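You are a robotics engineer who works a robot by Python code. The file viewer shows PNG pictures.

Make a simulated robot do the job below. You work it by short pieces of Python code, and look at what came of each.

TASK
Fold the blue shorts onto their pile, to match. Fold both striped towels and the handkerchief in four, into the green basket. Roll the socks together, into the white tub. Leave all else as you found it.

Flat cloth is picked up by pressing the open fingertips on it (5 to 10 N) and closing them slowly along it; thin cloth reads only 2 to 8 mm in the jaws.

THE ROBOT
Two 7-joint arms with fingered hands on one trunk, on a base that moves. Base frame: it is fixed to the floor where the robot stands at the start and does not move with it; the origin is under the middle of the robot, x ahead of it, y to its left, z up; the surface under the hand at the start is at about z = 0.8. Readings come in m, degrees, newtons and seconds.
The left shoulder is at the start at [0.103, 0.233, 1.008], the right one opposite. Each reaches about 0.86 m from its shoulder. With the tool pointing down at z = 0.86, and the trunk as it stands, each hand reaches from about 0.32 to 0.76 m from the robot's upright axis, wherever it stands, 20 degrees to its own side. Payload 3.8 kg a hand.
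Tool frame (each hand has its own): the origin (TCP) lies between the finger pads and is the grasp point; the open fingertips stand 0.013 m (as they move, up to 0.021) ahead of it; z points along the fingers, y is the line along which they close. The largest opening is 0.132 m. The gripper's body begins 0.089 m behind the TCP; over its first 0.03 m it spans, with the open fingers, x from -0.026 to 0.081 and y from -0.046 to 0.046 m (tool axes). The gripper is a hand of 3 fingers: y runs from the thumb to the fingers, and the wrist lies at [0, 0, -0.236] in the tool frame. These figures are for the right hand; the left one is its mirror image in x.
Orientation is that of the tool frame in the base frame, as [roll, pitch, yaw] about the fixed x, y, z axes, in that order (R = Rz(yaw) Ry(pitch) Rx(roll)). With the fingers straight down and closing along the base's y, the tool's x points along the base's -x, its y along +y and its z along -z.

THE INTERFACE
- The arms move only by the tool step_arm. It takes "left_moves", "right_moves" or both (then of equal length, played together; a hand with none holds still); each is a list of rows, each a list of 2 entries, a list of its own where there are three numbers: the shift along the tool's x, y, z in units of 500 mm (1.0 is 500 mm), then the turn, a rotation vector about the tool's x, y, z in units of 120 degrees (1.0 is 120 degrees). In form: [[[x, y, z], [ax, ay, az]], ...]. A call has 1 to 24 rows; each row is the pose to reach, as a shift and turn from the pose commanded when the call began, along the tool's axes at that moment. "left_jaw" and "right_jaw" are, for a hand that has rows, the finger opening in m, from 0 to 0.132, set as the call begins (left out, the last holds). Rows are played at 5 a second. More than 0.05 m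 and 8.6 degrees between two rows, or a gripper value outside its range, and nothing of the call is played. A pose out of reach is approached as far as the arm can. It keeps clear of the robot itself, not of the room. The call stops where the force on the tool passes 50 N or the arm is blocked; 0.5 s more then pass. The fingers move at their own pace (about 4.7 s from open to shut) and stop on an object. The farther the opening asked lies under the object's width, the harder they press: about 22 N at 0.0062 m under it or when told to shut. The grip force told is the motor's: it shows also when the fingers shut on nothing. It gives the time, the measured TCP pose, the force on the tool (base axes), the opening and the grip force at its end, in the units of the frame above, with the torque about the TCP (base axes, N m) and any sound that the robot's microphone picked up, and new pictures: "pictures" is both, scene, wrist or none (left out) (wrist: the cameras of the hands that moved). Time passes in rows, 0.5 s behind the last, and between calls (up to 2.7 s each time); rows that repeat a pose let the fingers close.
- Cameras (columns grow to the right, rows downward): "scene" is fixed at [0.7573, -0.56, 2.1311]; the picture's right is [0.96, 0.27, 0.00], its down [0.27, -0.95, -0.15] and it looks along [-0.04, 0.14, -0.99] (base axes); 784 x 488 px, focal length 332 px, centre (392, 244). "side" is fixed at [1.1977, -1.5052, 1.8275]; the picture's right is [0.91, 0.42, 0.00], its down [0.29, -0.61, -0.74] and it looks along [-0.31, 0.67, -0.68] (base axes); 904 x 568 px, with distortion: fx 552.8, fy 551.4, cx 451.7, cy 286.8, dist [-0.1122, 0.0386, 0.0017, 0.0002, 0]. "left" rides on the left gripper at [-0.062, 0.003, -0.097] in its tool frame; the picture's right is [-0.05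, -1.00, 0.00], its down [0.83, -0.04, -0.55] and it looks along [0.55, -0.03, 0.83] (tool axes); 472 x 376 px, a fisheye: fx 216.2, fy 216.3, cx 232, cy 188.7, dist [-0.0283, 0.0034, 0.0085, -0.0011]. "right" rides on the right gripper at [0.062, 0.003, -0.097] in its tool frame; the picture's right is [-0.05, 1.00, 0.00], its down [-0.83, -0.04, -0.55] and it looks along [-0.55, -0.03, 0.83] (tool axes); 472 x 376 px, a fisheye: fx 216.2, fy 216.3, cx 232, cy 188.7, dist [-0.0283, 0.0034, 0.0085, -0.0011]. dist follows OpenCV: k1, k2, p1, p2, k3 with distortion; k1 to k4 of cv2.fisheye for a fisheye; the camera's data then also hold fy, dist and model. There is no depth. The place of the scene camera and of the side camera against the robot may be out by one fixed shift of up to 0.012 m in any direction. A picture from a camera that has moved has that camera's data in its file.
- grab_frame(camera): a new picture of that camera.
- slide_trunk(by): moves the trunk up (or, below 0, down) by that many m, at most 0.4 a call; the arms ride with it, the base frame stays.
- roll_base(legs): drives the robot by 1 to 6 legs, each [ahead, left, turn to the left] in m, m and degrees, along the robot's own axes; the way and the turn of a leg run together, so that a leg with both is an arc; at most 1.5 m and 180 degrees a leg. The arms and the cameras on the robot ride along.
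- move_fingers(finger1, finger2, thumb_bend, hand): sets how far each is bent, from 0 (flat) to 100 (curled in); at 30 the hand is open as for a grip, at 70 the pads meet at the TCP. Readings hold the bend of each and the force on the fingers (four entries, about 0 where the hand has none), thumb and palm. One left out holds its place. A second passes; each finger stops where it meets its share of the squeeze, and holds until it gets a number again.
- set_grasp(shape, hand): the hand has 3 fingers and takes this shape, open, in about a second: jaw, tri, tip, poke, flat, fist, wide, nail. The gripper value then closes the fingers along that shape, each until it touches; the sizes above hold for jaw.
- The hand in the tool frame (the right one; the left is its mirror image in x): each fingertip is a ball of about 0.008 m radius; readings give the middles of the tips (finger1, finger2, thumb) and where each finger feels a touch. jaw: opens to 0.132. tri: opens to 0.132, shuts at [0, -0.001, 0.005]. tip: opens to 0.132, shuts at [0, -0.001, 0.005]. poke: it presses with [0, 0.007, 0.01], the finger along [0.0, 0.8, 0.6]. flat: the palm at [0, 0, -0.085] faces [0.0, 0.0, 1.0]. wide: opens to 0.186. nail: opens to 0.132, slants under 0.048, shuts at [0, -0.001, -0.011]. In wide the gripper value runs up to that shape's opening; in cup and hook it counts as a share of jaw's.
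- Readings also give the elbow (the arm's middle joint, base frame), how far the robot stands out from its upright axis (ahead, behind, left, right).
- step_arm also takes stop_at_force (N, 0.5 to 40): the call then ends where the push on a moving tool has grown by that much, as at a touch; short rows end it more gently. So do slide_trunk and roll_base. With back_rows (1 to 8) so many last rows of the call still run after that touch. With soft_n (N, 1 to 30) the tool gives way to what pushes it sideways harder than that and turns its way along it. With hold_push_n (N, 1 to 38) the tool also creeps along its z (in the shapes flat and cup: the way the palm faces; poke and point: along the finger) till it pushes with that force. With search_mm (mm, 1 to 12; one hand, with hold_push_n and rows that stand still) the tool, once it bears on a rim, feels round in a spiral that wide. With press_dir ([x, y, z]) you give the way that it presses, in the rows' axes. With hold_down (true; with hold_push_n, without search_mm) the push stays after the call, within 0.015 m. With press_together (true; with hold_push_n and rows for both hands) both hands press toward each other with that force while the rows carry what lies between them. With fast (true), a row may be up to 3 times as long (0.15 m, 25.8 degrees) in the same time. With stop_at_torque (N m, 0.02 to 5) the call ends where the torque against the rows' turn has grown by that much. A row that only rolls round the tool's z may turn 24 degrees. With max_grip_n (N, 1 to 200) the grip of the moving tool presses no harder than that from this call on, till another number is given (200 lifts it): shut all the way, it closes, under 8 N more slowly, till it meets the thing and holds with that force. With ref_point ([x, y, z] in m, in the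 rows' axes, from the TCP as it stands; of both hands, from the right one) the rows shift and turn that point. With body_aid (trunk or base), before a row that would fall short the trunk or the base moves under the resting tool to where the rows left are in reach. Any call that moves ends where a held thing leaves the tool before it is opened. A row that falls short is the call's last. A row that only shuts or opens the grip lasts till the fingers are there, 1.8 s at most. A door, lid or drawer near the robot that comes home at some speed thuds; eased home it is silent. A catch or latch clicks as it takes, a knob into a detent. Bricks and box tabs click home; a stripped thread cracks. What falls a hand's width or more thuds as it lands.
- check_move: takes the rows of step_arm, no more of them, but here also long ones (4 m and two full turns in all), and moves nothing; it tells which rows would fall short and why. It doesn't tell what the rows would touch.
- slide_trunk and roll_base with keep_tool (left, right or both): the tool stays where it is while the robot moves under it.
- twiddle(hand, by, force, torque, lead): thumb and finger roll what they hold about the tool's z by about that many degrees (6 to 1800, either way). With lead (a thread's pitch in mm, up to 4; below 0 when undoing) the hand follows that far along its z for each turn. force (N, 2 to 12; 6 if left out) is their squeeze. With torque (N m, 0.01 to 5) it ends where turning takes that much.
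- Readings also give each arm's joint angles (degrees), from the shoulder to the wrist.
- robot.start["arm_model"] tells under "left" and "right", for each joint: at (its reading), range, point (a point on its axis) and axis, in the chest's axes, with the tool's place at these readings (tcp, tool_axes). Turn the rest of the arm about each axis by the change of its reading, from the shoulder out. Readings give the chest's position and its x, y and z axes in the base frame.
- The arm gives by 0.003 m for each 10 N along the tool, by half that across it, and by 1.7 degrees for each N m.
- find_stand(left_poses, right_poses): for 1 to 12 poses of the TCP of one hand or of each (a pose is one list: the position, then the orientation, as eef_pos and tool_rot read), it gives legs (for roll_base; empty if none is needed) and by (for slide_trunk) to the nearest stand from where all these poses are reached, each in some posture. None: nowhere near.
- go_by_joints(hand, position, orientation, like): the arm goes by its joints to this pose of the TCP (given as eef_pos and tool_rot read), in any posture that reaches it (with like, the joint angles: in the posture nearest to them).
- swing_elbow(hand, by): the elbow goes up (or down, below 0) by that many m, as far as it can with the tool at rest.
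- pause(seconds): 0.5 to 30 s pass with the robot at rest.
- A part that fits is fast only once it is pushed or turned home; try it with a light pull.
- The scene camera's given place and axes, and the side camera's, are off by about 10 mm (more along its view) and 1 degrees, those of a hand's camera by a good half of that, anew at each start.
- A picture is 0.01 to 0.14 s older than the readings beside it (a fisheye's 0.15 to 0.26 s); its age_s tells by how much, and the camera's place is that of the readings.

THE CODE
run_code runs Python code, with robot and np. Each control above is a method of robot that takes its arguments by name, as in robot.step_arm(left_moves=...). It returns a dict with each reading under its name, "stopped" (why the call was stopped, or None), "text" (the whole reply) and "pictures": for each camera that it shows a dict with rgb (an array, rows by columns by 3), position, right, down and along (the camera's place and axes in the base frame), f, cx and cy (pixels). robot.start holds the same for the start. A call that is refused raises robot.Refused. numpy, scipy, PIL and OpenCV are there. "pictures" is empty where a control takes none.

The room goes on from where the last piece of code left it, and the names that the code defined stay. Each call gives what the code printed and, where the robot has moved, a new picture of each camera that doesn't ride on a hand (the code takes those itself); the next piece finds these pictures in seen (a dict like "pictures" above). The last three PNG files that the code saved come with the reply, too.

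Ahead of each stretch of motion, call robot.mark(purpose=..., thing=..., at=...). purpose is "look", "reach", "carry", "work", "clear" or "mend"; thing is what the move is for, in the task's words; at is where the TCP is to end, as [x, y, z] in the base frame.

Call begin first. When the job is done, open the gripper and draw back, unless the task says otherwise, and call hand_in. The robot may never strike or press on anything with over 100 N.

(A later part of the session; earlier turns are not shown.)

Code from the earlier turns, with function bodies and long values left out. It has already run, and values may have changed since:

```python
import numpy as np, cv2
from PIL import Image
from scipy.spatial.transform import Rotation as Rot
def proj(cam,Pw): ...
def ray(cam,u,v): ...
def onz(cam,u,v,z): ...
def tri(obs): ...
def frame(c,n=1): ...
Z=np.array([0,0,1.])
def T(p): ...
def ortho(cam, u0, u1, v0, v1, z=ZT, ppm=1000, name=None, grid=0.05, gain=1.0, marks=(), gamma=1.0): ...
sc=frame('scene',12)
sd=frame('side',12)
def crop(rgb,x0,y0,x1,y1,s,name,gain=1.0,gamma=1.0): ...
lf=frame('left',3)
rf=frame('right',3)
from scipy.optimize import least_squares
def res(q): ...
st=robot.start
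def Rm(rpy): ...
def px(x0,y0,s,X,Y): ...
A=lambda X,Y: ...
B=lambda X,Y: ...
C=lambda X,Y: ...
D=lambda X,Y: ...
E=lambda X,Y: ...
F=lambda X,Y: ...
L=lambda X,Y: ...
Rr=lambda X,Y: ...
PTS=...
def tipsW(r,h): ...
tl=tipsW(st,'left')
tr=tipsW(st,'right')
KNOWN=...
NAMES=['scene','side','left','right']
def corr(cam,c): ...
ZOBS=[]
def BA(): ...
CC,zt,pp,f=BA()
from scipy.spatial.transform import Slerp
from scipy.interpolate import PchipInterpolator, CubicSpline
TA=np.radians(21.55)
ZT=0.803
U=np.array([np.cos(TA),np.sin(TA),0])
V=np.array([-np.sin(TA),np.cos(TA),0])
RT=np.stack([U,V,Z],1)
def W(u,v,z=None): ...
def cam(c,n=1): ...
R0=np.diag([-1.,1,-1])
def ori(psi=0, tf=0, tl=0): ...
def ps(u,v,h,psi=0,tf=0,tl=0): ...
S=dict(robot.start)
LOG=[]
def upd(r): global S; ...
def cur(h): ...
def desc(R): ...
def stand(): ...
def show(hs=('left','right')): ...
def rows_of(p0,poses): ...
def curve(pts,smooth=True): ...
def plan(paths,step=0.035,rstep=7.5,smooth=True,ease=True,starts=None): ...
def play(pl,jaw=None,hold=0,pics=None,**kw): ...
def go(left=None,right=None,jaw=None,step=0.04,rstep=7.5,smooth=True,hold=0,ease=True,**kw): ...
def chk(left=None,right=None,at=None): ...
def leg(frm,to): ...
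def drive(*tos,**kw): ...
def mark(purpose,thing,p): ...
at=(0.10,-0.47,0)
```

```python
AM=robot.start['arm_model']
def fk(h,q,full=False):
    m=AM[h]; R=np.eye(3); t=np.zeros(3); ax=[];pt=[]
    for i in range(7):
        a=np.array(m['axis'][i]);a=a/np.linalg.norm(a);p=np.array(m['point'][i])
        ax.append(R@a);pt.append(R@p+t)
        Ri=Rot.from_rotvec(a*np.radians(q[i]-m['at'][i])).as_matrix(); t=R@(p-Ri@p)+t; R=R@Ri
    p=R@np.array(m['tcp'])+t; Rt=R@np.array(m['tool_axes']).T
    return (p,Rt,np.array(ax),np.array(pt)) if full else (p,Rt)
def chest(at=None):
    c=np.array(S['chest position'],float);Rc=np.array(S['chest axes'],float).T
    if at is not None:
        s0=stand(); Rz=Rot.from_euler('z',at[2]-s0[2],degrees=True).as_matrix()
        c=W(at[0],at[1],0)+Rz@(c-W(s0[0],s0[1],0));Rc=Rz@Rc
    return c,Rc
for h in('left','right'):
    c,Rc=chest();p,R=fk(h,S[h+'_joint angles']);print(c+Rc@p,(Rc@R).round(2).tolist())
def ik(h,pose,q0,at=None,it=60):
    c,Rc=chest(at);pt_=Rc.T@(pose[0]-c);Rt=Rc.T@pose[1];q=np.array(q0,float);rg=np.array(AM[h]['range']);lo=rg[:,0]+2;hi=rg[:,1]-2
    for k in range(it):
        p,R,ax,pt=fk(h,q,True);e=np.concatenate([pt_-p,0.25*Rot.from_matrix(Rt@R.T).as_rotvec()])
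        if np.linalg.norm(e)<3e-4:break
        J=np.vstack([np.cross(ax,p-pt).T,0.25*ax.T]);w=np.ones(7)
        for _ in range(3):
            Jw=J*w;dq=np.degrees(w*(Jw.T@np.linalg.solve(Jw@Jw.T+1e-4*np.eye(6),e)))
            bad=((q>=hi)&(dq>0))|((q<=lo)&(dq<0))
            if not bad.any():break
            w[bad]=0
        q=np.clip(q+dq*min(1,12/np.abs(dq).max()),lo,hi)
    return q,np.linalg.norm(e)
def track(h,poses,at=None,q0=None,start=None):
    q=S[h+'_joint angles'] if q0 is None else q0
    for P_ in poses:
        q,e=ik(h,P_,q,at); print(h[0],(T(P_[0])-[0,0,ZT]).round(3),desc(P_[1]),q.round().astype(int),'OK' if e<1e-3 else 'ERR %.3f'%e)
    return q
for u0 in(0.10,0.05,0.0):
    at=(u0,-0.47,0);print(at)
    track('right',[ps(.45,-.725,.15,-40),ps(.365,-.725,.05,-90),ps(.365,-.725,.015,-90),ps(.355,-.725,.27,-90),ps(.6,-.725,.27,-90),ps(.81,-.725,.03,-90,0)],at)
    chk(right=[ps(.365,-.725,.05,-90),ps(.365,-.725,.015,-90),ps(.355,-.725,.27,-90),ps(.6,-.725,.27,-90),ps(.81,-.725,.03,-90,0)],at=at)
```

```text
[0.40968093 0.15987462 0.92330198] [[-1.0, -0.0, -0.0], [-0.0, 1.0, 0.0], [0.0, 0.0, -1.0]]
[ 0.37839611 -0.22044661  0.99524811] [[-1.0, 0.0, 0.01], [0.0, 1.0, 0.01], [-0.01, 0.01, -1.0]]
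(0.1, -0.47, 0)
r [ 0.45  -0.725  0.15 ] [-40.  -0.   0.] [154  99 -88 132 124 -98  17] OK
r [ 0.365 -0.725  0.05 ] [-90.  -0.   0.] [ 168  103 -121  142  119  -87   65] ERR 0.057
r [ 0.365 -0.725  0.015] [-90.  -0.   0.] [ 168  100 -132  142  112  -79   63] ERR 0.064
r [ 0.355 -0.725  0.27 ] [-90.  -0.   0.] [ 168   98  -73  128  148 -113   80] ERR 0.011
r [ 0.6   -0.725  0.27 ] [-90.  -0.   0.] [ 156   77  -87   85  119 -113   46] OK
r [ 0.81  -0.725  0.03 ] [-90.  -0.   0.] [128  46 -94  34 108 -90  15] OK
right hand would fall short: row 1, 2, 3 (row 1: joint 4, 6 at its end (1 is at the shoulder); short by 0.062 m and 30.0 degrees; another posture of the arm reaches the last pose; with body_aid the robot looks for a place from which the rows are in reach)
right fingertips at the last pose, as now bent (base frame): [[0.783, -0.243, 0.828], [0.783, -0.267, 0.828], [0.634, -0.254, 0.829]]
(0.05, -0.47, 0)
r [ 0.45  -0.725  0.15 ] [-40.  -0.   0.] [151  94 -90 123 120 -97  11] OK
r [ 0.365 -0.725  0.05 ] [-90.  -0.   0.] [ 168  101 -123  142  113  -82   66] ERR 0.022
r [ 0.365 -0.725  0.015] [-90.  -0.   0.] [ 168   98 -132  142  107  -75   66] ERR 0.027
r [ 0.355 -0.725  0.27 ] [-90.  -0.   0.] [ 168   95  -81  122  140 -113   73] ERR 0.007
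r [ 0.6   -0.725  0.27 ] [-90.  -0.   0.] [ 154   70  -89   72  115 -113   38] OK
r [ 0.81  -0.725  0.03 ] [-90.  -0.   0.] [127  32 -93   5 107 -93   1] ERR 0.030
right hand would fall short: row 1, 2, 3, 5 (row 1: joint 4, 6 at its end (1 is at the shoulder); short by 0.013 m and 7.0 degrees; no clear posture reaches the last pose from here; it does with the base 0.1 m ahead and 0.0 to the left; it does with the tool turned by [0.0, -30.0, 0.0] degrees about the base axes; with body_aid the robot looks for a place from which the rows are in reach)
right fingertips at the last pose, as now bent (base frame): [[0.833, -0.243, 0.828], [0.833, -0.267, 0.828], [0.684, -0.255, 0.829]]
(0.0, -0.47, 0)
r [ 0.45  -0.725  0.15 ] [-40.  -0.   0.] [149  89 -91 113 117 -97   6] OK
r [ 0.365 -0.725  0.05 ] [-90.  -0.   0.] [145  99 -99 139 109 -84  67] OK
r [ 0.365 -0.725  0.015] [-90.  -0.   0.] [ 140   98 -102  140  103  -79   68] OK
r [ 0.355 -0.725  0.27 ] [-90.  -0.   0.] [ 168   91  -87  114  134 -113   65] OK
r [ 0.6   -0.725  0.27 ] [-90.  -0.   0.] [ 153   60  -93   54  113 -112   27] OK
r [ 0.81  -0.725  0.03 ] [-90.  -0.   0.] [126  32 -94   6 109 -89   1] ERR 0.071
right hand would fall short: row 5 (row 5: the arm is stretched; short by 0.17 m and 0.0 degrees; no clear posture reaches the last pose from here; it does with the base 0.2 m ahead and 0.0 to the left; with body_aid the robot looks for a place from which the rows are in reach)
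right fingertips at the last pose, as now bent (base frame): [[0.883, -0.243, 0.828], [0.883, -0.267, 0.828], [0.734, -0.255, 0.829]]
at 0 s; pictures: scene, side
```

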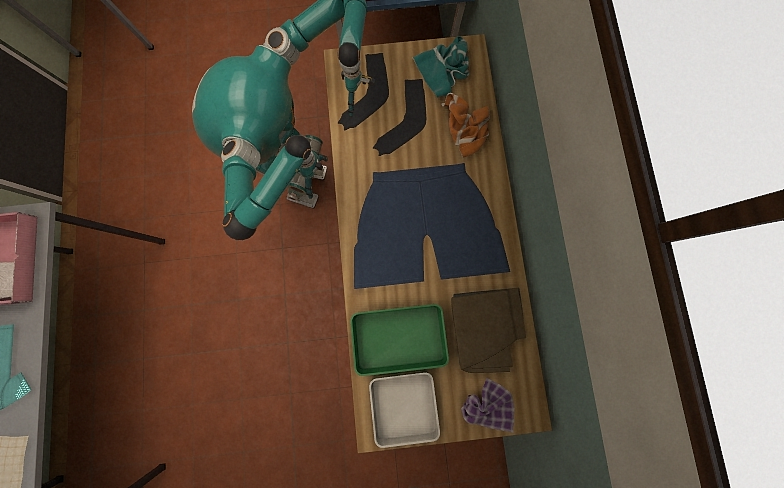

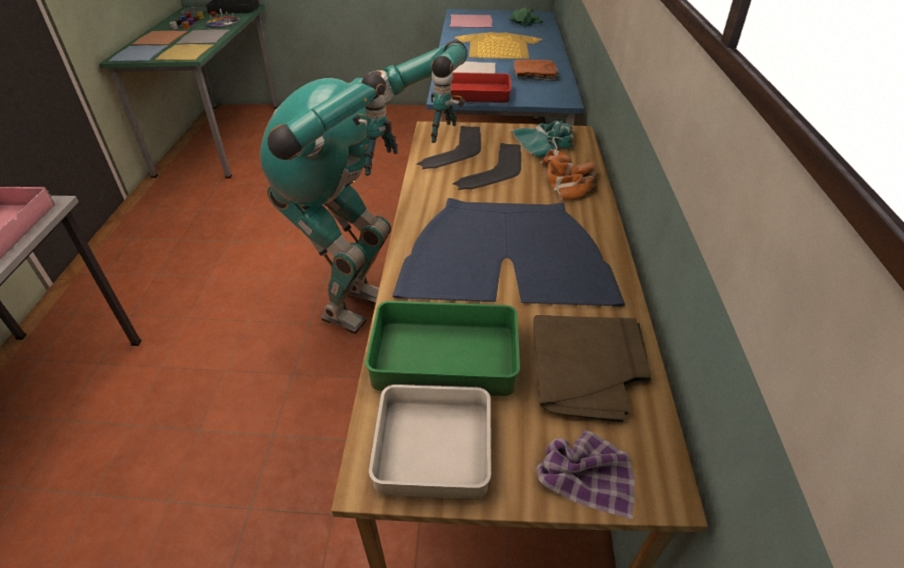

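```python
pL=ps(.49,-.30,.06,-90); pR=ps(.371,-.725,.06,-90)
mark('reach','blue shorts',pR)
drive((0.0,-0.47,0)); show()
go(left=[ps(.47,-.305,.11,-50),pL],right=[ps(.385,-.715,.14,-50),pR],jaw=0.05); show()
print(S['left_fingertips'],S['right_fingertips'])
def wr(name='w.png',s=1.5,n=1):
    global lf,rf
    lf=cam('left',n);rf=cam('right',n)
    Image.fromarray(np.hstack([lf['rgb'],rf['rgb']])).resize((int(944*s),int(376*s)),Image.LANCZOS).save(name)
wr()
a=ortho(lf,0.40,0.60,-0.40,-0.20,z=ZT+.005,ppm=2500,gain=1.3);b=ortho(rf,0.28,0.48,-0.82,-0.62,z=ZT+.003,ppm=2500,gain=1.3)
def cat(ims,name):
    Wd=sum(i.width for i in ims);H=max(i.height for i in ims);o=Image.new('RGB',(Wd,H));x=0
    for i in ims:o.paste(i,(x,0));x+=i.width
    o.save(name)
cat([a,b],'a.png')
```

```text
L [ 0.4104 -0.3078  0.1204] [ 0.3 -0.1  0.2] F [ 0.3 -0.   0.1] w 0.1319 g 0.0 q [130  76 -67 122 -65  98 -10]
R [ 0.3803 -0.6881  0.1927] [0.2 0.4 0.3] F [ 0.4 -0.1  0.1] w 0.1319 g 0.1 q [ 154   89  -83  122  126 -101  -21]
t 4.7 stand [ 0.001 -0.47   0.35 ] stopped None
left joints allow a turn about the tool's z of: [60.0, -280.0] | right joints allow a turn about the tool's z of: [100.0, -230.0]
L [ 0.4901 -0.3006  0.0597] [-89.9  -0.1   0.1] F [ 0.1  0.1 -0.1] w 0.0493 g 0.0 q [ 117   70  -64  110  -79   98 -111]
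R [ 0.371  -0.7255  0.0595] [-90.1  -0.1   0.1] F [-0.  -0.1  0. ] w 0.0507 g 0.0 q [143  99 -96 137 110 -85  66]
t 7.8 stand [ 0.001 -0.47   0.35 ] stopped None
[[-0.0122, 0.0322, 0.0049], [0.0118, 0.0336, 0.0047], [-0.0003, -0.0335, 0.0037]] [[0.0113, 0.0323, 0.0045], [-0.0111, 0.0318, 0.0052], [-0.0001, -0.0338, 0.0044]]
at 8 s; pictures: scene, side, w.png, a.png
```

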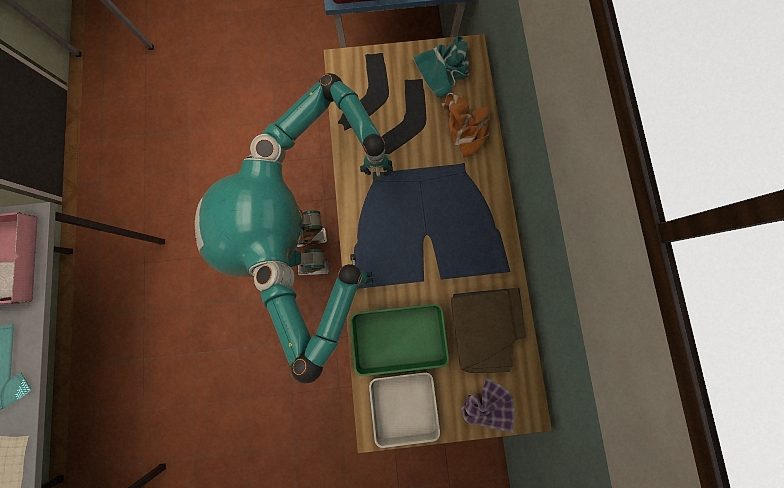

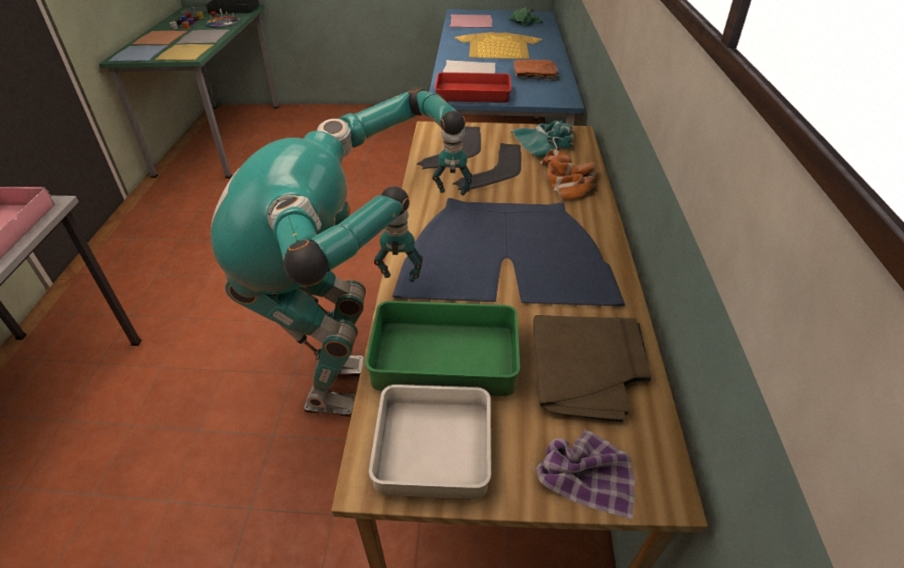

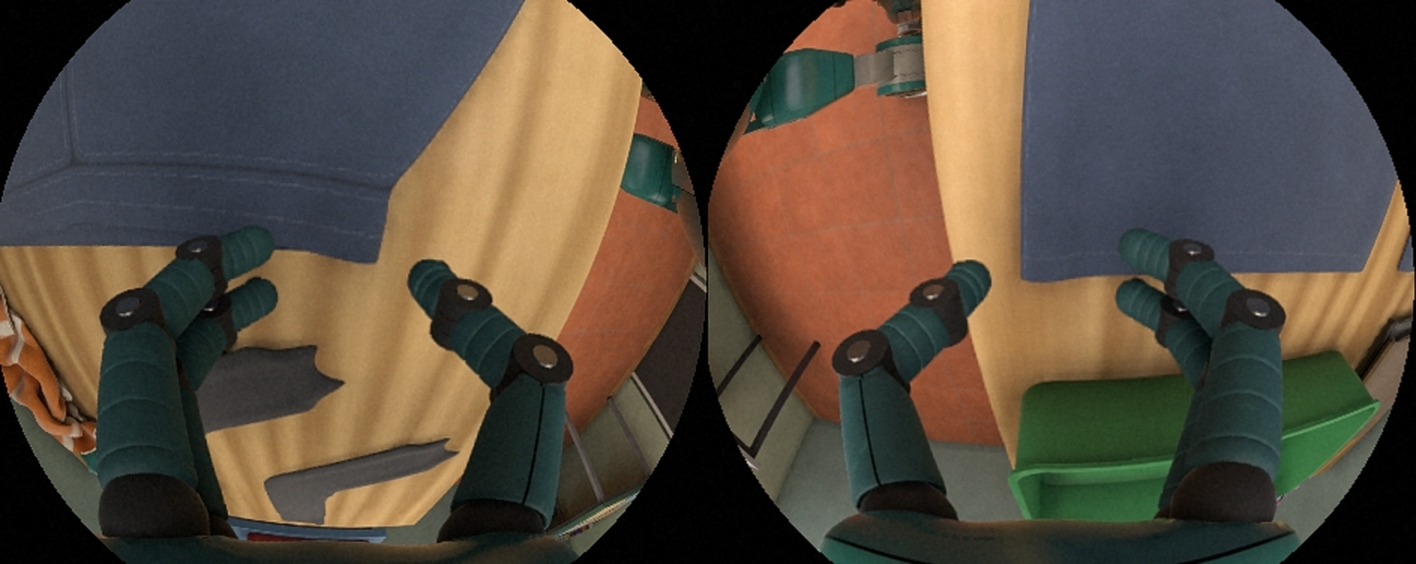

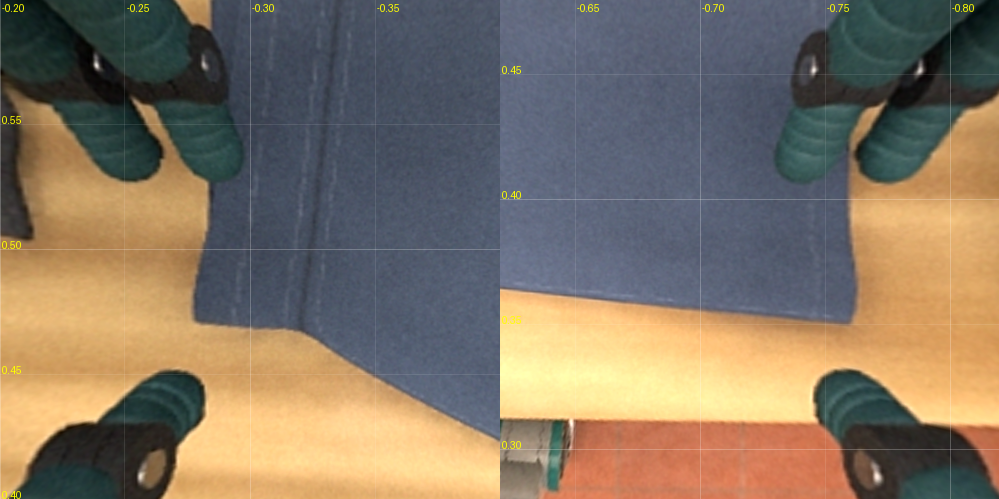

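```python
STILL=[[0,0,0],[0,0,0]]
def still(hs,n,jaw=None,**kw):
    a={h+'_moves':[STILL]*n for h in hs}
    if jaw is not None:
        for h in hs:
            g=jaw.get(h) if isinstance(jaw,dict) else jaw
            if g is not None:a[h+'_jaw']=float(g)
    r=upd(robot.step_arm(**a,**kw))
    extra=[l for l in r['text'].split('\n') if not any(l.startswith(x) for x in('left_','right_','clock','trunk','robot x','stands','chest','left joints','right joints'))]
    if extra:print(' | '.join(extra))
    return r
BOTH=('left','right')
pL=ps(.489,-.308,.024,-90); pR=ps(.372,-.733,.021,-90)
mark('reach','blue shorts',pR)
go(left=pL,right=pR,step=0.02)
still(BOTH,5,hold_push_n=7); show()
print(S['left_fingertips'],S['right_fingertips'],S['left_finger forces'],S['right_finger forces'])
wr('a.png')
```

```text
left joints allow a turn about the tool's z of: [60.0, -280.0] | right joints allow a turn about the tool's z of: [100.0, -230.0]
L [ 0.4893 -0.3073  0.0129] [-90.3   0.5  -0. ] F [-0.2  1.1  5. ] w 0.0493 g 0.1 q [ 112   68  -66  112  -84   94 -110]
R [ 0.3719 -0.7334  0.0147] [-90.1   0.5   0.1] F [-0.  -1.4  8.4] w 0.0507 g 0.1 q [137 100 -98 139 102 -80  66]
t 10.1 stand [ 0.001 -0.47   0.35 ] stopped None
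[[-0.0119, 0.0316, 0.0042], [0.0125, 0.0318, 0.0049], [-0.0003, -0.0335, 0.0037]] [[0.0113, 0.0323, 0.0045], [-0.0111, 0.0318, 0.0052], [-0.0001, -0.0338, 0.0044]] [0.0, 0.1, 0.0, 0.0, 0.0, 0.0] [0.0, 0.0, 0.0, 0.0, 0.1, 0.0]
at 10 s; pictures: scene, side, a.png
```

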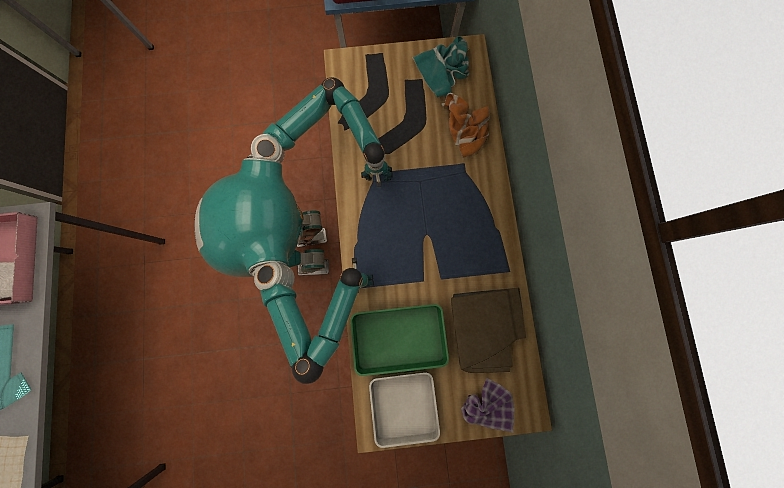

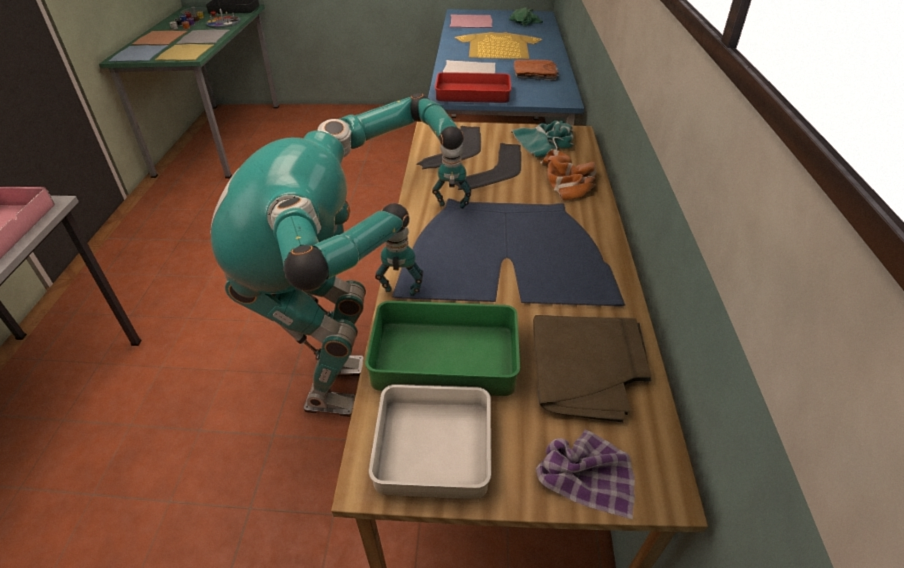

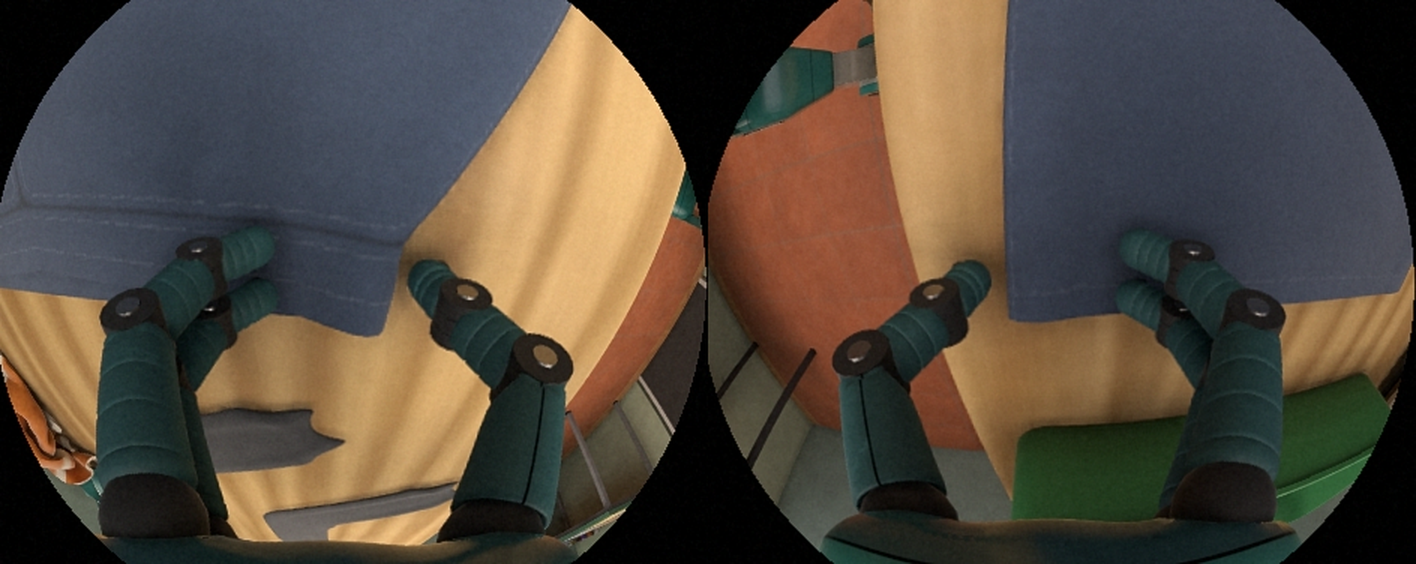

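```python
still(BOTH,11,jaw=0,hold_push_n=7); show()
print(S['left_fingertips'],S['right_fingertips'],S['left_finger forces'],S['right_finger forces'])
wr('a.png')
```

```text
L [ 0.4899 -0.3091  0.0137] [-90.3   0.6  -0.2] F [ 1.6 -1.9  5.3] w 0.0 g 21.7 q [ 112   68  -66  112  -84   94 -110]
R [ 0.3726 -0.7327  0.0152] [-90.    0.2   0.2] F [1.  1.3 7.3] w 0.0 g 22.2 q [137 100 -98 139 103 -80  65]
t 15.1 stand [ 0.001 -0.47   0.35 ] stopped None
[[-0.0124, 0.0136, 0.006], [0.0114, 0.0152, 0.0052], [0.0, -0.0043, 0.0053]] [[0.012, 0.011, 0.0049], [-0.0124, 0.0106, 0.0055], [-0.0001, -0.0023, 0.005]] [0.0, 0.1, 0.0, 0.0, 0.1, 0.1] [0.1, 0.0, 0.1, 0.0, 0.1, 0.1]
at 15 s; pictures: scene, side, a.png
```

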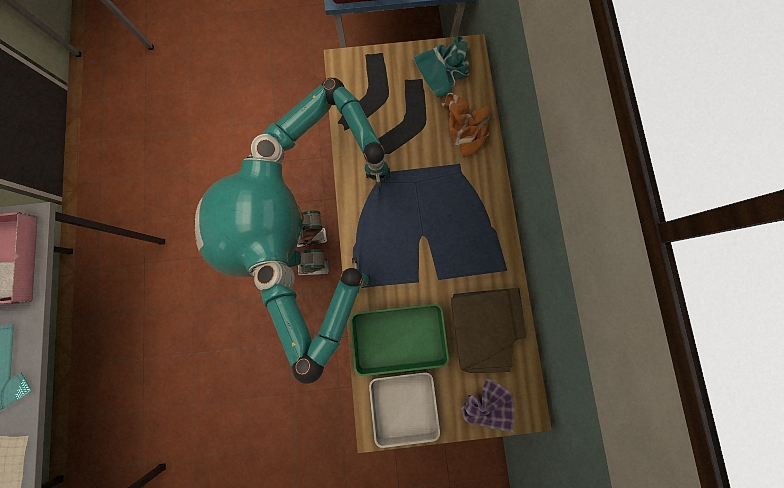

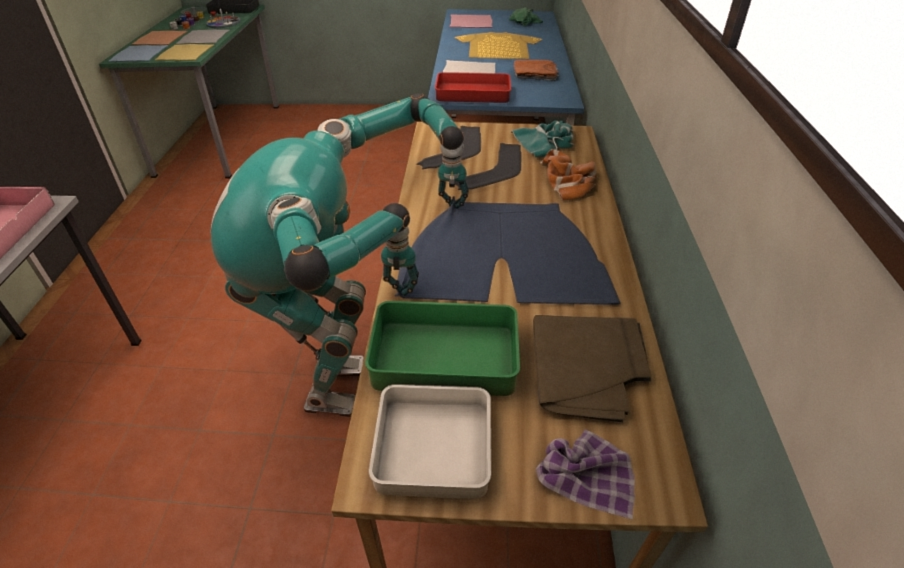

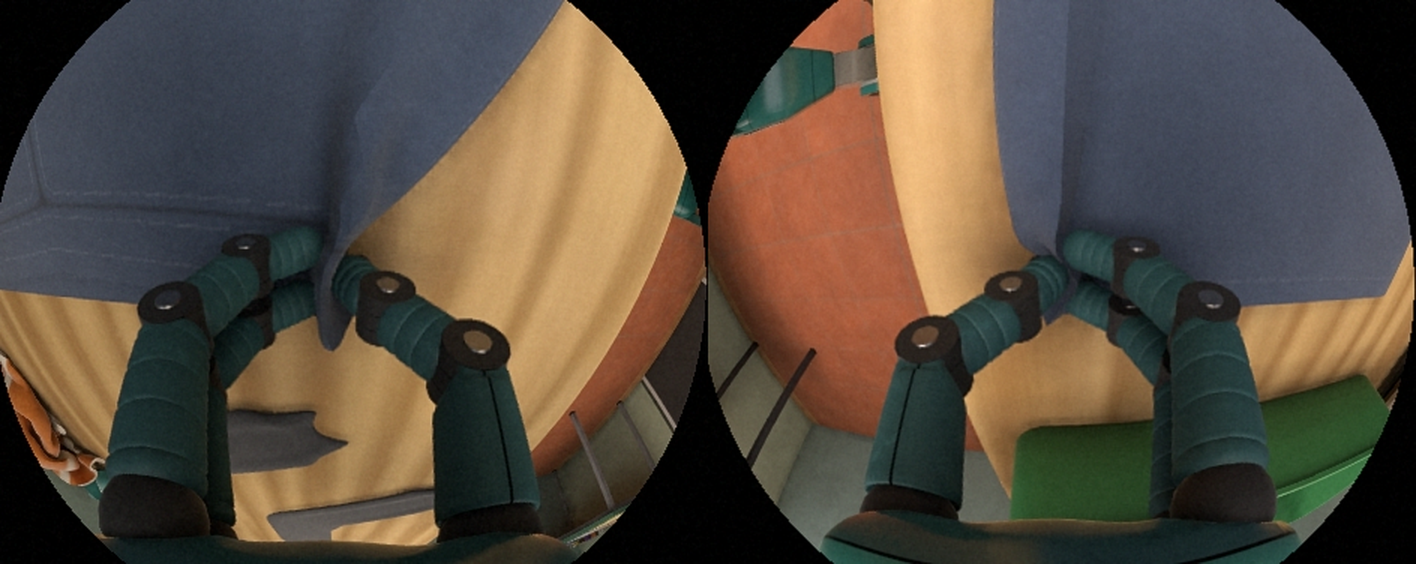

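```python
q=track('right',[ps(.36,-.733,.08,-90),ps(.345,-.733,.18,-90,5),ps(.335,-.733,.27,-90,10)])
track('right',[ps(.445,-.733,.27,-90,10),ps(.55,-.733,.22,-90,0),ps(.66,-.733,.12,-90,-12),ps(.71,-.733,.03,-90,-25),ps(.71,-.733,.03,-90,-35)],at=(.11,-.47,0),q0=q)
q=track('left',[ps(.45,-.308,.05,-90),ps(.41,-.308,.10,-90,5),ps(.375,-.308,.16,-90,10)])
track('left',[ps(.485,-.308,.15,-90,10),ps(.51,-.308,.13,-90,0),ps(.57,-.308,.07,-90,-12),ps(.59,-.308,.03,-90,-25),ps(.59,-.308,.03,-90,-35)],at=(.11,-.47,0),q0=q)
```

```text
r [ 0.36  -0.733  0.08 ] [-90.  -0.   0.] [145 102 -92 138 114 -89  65] OK
r [ 0.345 -0.733  0.18 ] [-90.   5.  -0.] [ 157  102  -83  133  125 -102   67] OK
r [ 0.335 -0.733  0.27 ] [-90.  10.  -0.] [ 166   98  -77  123  131 -112   69] OK
r [ 0.445 -0.733  0.27 ] [-90.  10.  -0.] [ 166   97  -77  123  131 -112   69] OK
r [ 0.55  -0.733  0.22 ] [-90.  -0.   0.] [ 153   88  -86  106  121 -108   55] OK
r [ 0.66  -0.733  0.12 ] [-90. -12.   0.] [ 139   71  -93   78  117 -104   37] OK
r [ 0.71  -0.733  0.03 ] [-90. -25.  -0.] [ 127   50  -97   42  118 -110   19] OK
r [ 0.71  -0.733  0.03 ] [-90. -35.   0.] [ 133   36 -145   25  158 -113    2] ERR 0.013
l [ 0.45  -0.308  0.05 ] [-90.  -0.   0.] [ 115   71  -63  119  -78   97 -104] OK
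l [ 0.41  -0.308  0.1  ] [-90.   5.  -0.] [121  75 -58 128 -73  99 -96] OK
l [ 0.375 -0.308  0.16 ] [-90.  10.  -0.] [130  76 -53 132 -65 104 -90] OK
l [ 0.485 -0.308  0.15 ] [-90.  10.  -0.] [129  77 -53 134 -66 102 -89] OK
l [ 0.51  -0.308  0.13 ] [-90.  -0.   0.] [124  74 -57 124 -65 104 -97] OK
l [ 0.57  -0.308  0.07 ] [-90. -12.   0.] [ 117   67  -63  105  -69  105 -111] OK
l [ 0.59  -0.308  0.03 ] [-90. -25.  -0.] [ 113   59  -67   89  -66  109 -120] OK
l [ 0.59  -0.308  0.03 ] [-90. -35.   0.] [ 116   56  -73   79  -59  113 -125] OK
at 15 s; pictures: none, as the robot has not moved
```

```python
eR=ps(.335,-.733,.265,-90,12)
mark('work','blue shorts',eR)
go(left=[ps(.46,-.309,.05,-90),ps(.415,-.309,.10,-90,6),ps(.378,-.309,.157,-90,12)],right=[ps(.36,-.733,.09,-90),ps(.345,-.733,.18,-90,6),eR],step=0.025); show()
sc=cam('scene',3)
ortho(sc,0.28,1.06,-0.9,-0.2,z=ZT+.003,ppm=1000,name='a.png',gain=1.5); wr()
```

```text
left joints allow a turn about the tool's z of: [80.0, -270.0] | right joints allow a turn about the tool's z of: [100.0, -240.0]
L [ 0.3782 -0.3087  0.1548] [-89.7  11.5  -0. ] F [ 0.1 -1.  -0.6] w 0.0 g 22.4 q [129  76 -53 133 -66 103 -89]
R [ 0.3341 -0.7321  0.2621] [-89.7  11.7  -0.2] F [ 0.6  0.3 -1.1] w 0.0 g 21.9 q [ 156   98  -65  125  130 -113   71]
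t 17.9 stand [ 0.001 -0.47   0.35 ] stopped None
at 19 s; pictures: scene, side, a.png, w.png
```

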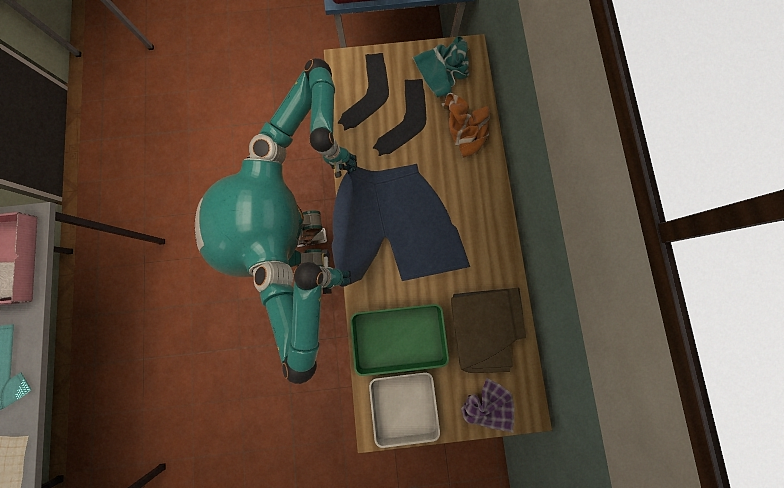

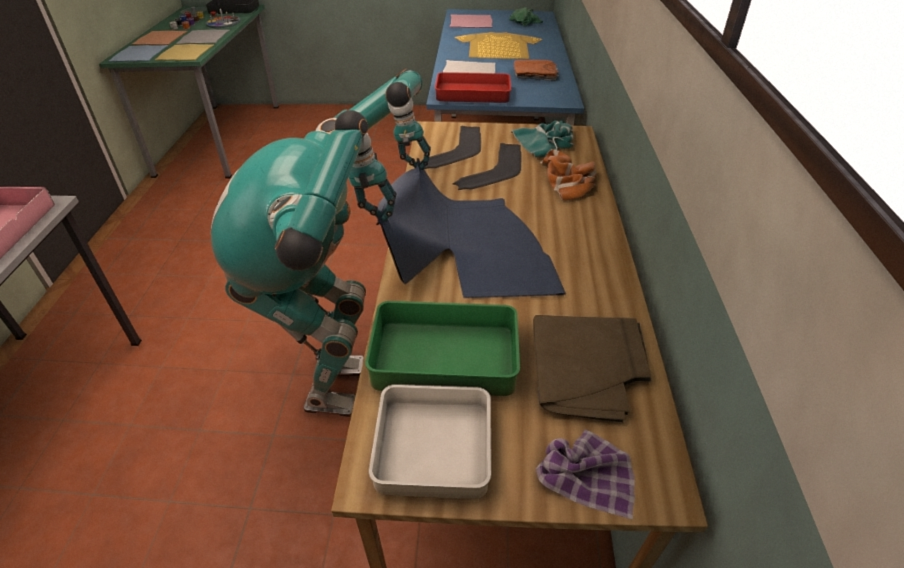

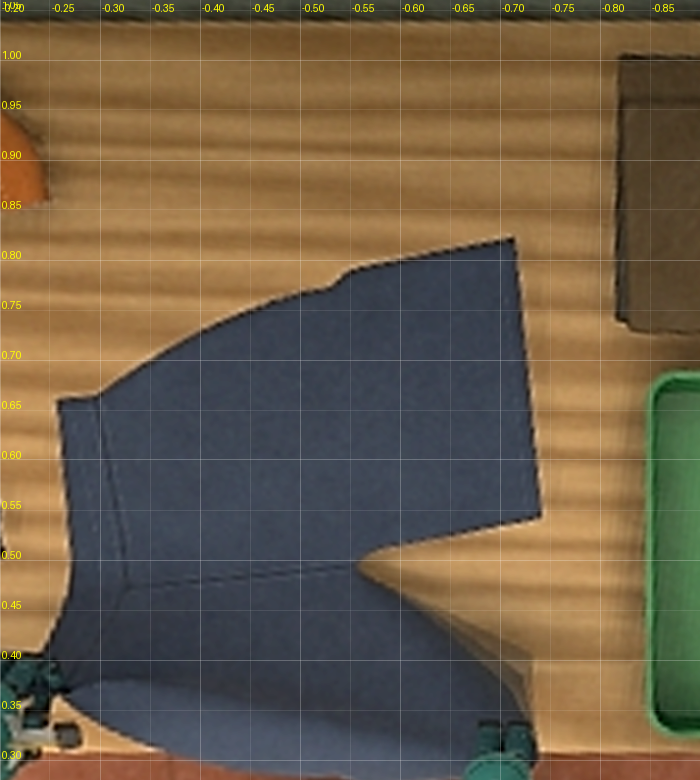

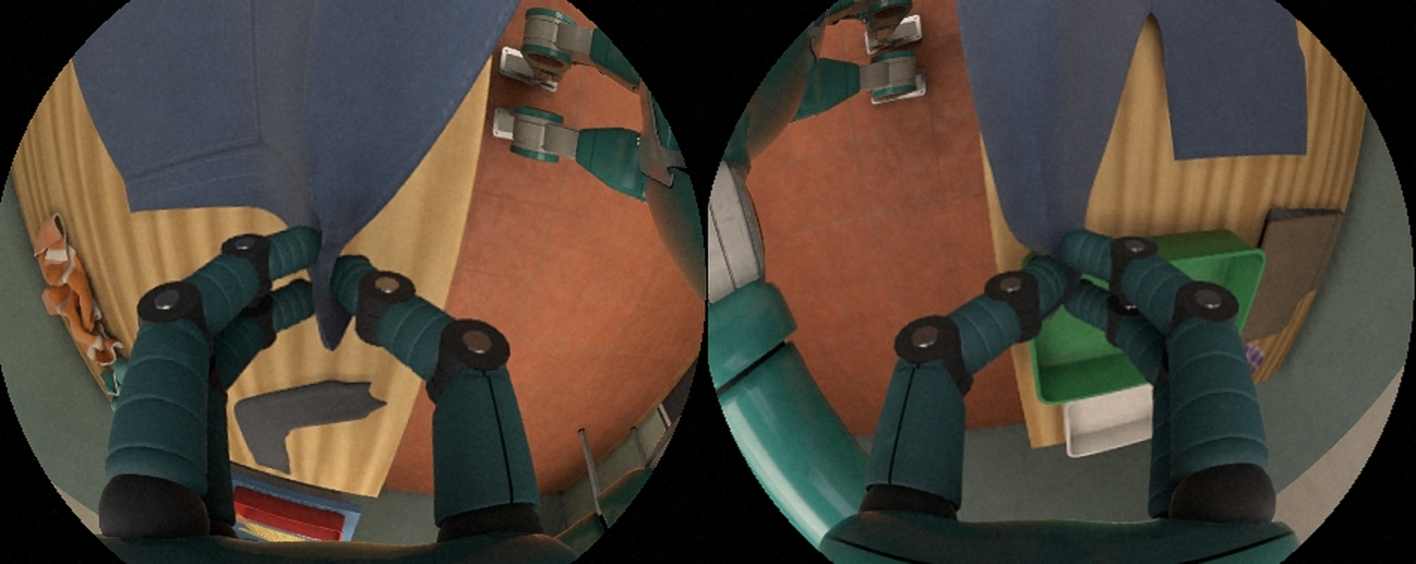

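```python
eL=ps(.608,-.298,.05,-84.3,-22); eR=ps(.762,-.702,.058,-84.3,-14)
mark('work','blue shorts',eR)
drive((0.118,-0.49,5.7)); show()
go(left=[ps(.53,-.298,.13,-84.3,0),ps(.58,-.298,.085,-84.3,-14),eL],right=[ps(.60,-.712,.22,-84.3,2),ps(.70,-.706,.13,-84.3,-8),eR],step=0.025); show()
sc=cam('scene',3)
ortho(sc,0.28,1.06,-0.9,-0.2,z=ZT+.003,ppm=1000,name='a.png',gain=1.5); wr()
```

```text
L [ 0.4793 -0.294   0.1546] [-84.5  11.5   1. ] F [-0.  -1.2 -0.4] w 0.0 g 21.7 q [129  76 -53 133 -66 103 -89]
R [ 0.4745 -0.7198  0.2622] [-84.4  11.7   0.7] F [ 0.4  0.2 -0.9] w 0.0 g 22.4 q [ 156   98  -65  125  130 -113   71]
t 20.9 stand [ 0.119 -0.492  5.45 ] stopped None
left joints allow a turn about the tool's z of: [50.0, -320.0] | right joints allow a turn about the tool's z of: [150.0, -190.0]
L [ 0.6086 -0.2985  0.0494] [-84.2 -21.8   0.2] F [ 0.2 -0.5 -0.8] w 0.0 g 22.0 q [ 124   56  -78   83  -64  106 -122]
R [ 0.7619 -0.7021  0.0573] [-84.2 -14.2   0.1] F [-0.4  0.1 -0.2] w 0.0 g 22.5 q [ 126   58  -84   53  108 -106   24]
t 24.7 stand [ 0.119 -0.492  5.45 ] stopped None
at 25 s; pictures: scene, side, a.png, w.png
```

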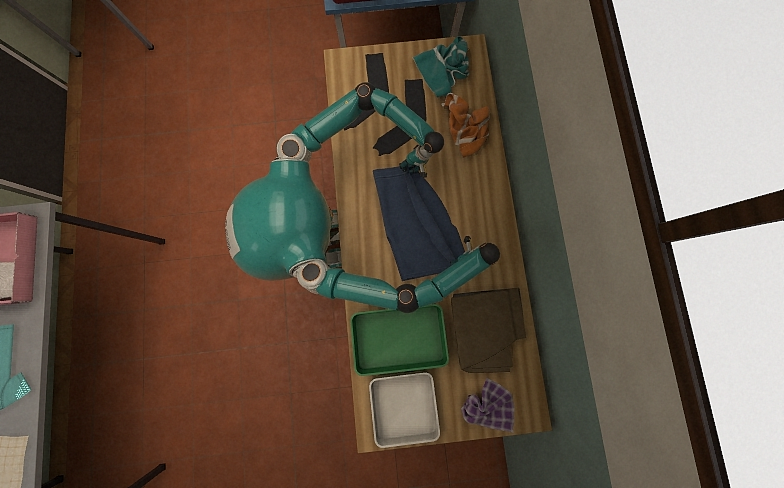

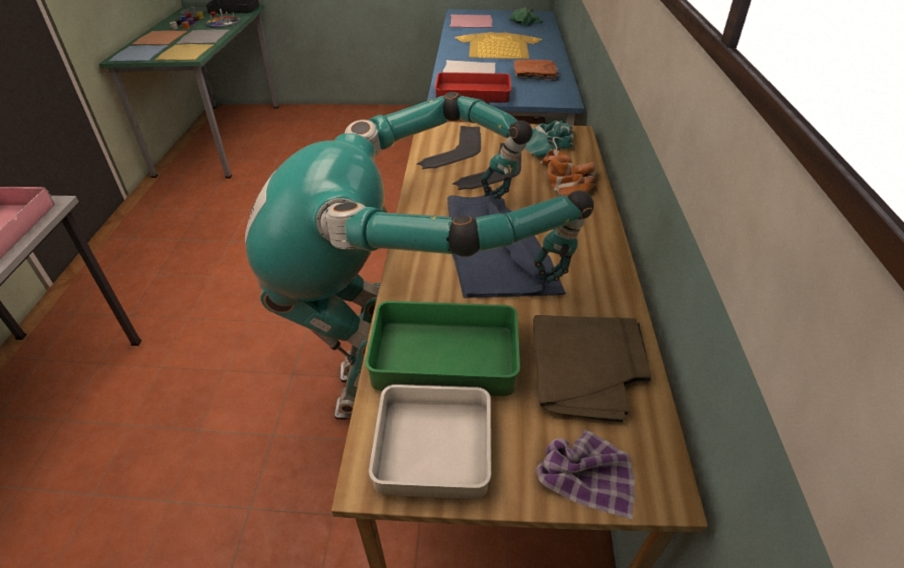

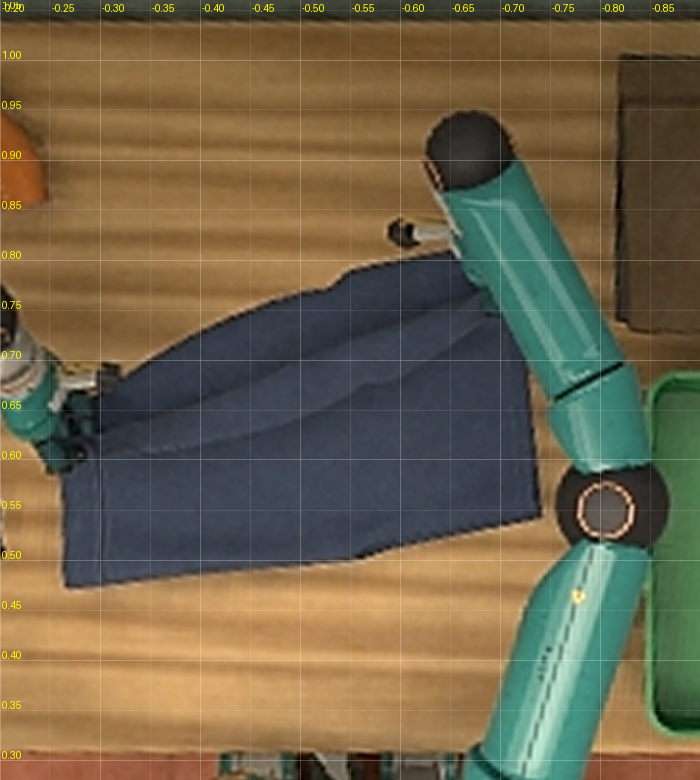

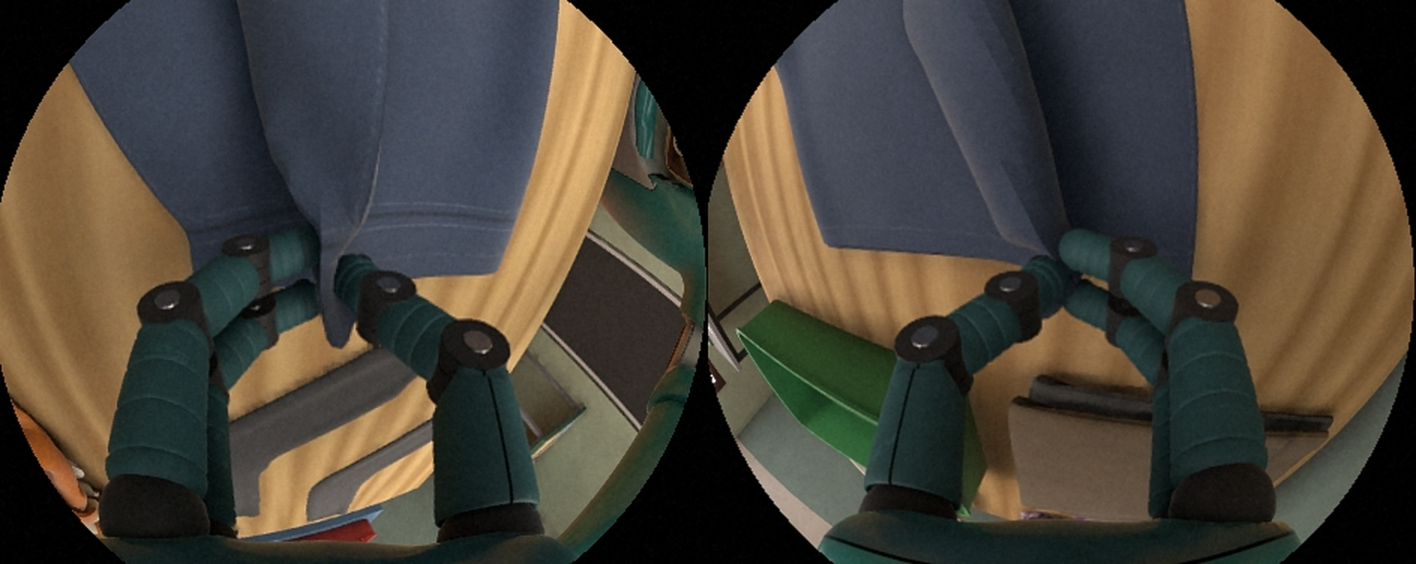

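```python
eL=ps(.622,-.298,.032,-84.3,-25); eR=ps(.779,-.701,.03,-84.3,-14)
mark('work','blue shorts',eR)
go(left=eL,right=eR,step=0.015)
mark('clear','blue shorts',eR)
still(BOTH,5,jaw=0.04); show()
sc=cam('scene',3)
ortho(sc,0.28,1.06,-0.9,-0.2,z=ZT+.003,ppm=1000,name='a.png',gain=1.5); wr()
```

```text
left joints allow a turn about the tool's z of: [40.0, -320.0] | right joints allow a turn about the tool's z of: [150.0, -190.0]
L [ 0.6214 -0.2972  0.0326] [-84.2 -25.2  -0.1] F [ 0.1 -0.2 -0.7] w 0.0411 g 0.0 q [ 125   53  -83   75  -62  106 -128]
R [ 0.7799 -0.7008  0.0303] [-84.3 -13.8   0. ] F [ 0.2 -0.8 -0.1] w 0.0411 g 0.0 q [ 124   54  -85   46  106 -104   19]
t 28.0 stand [ 0.119 -0.492  5.45 ] stopped None
at 28 s; pictures: scene, side, a.png, w.png
```

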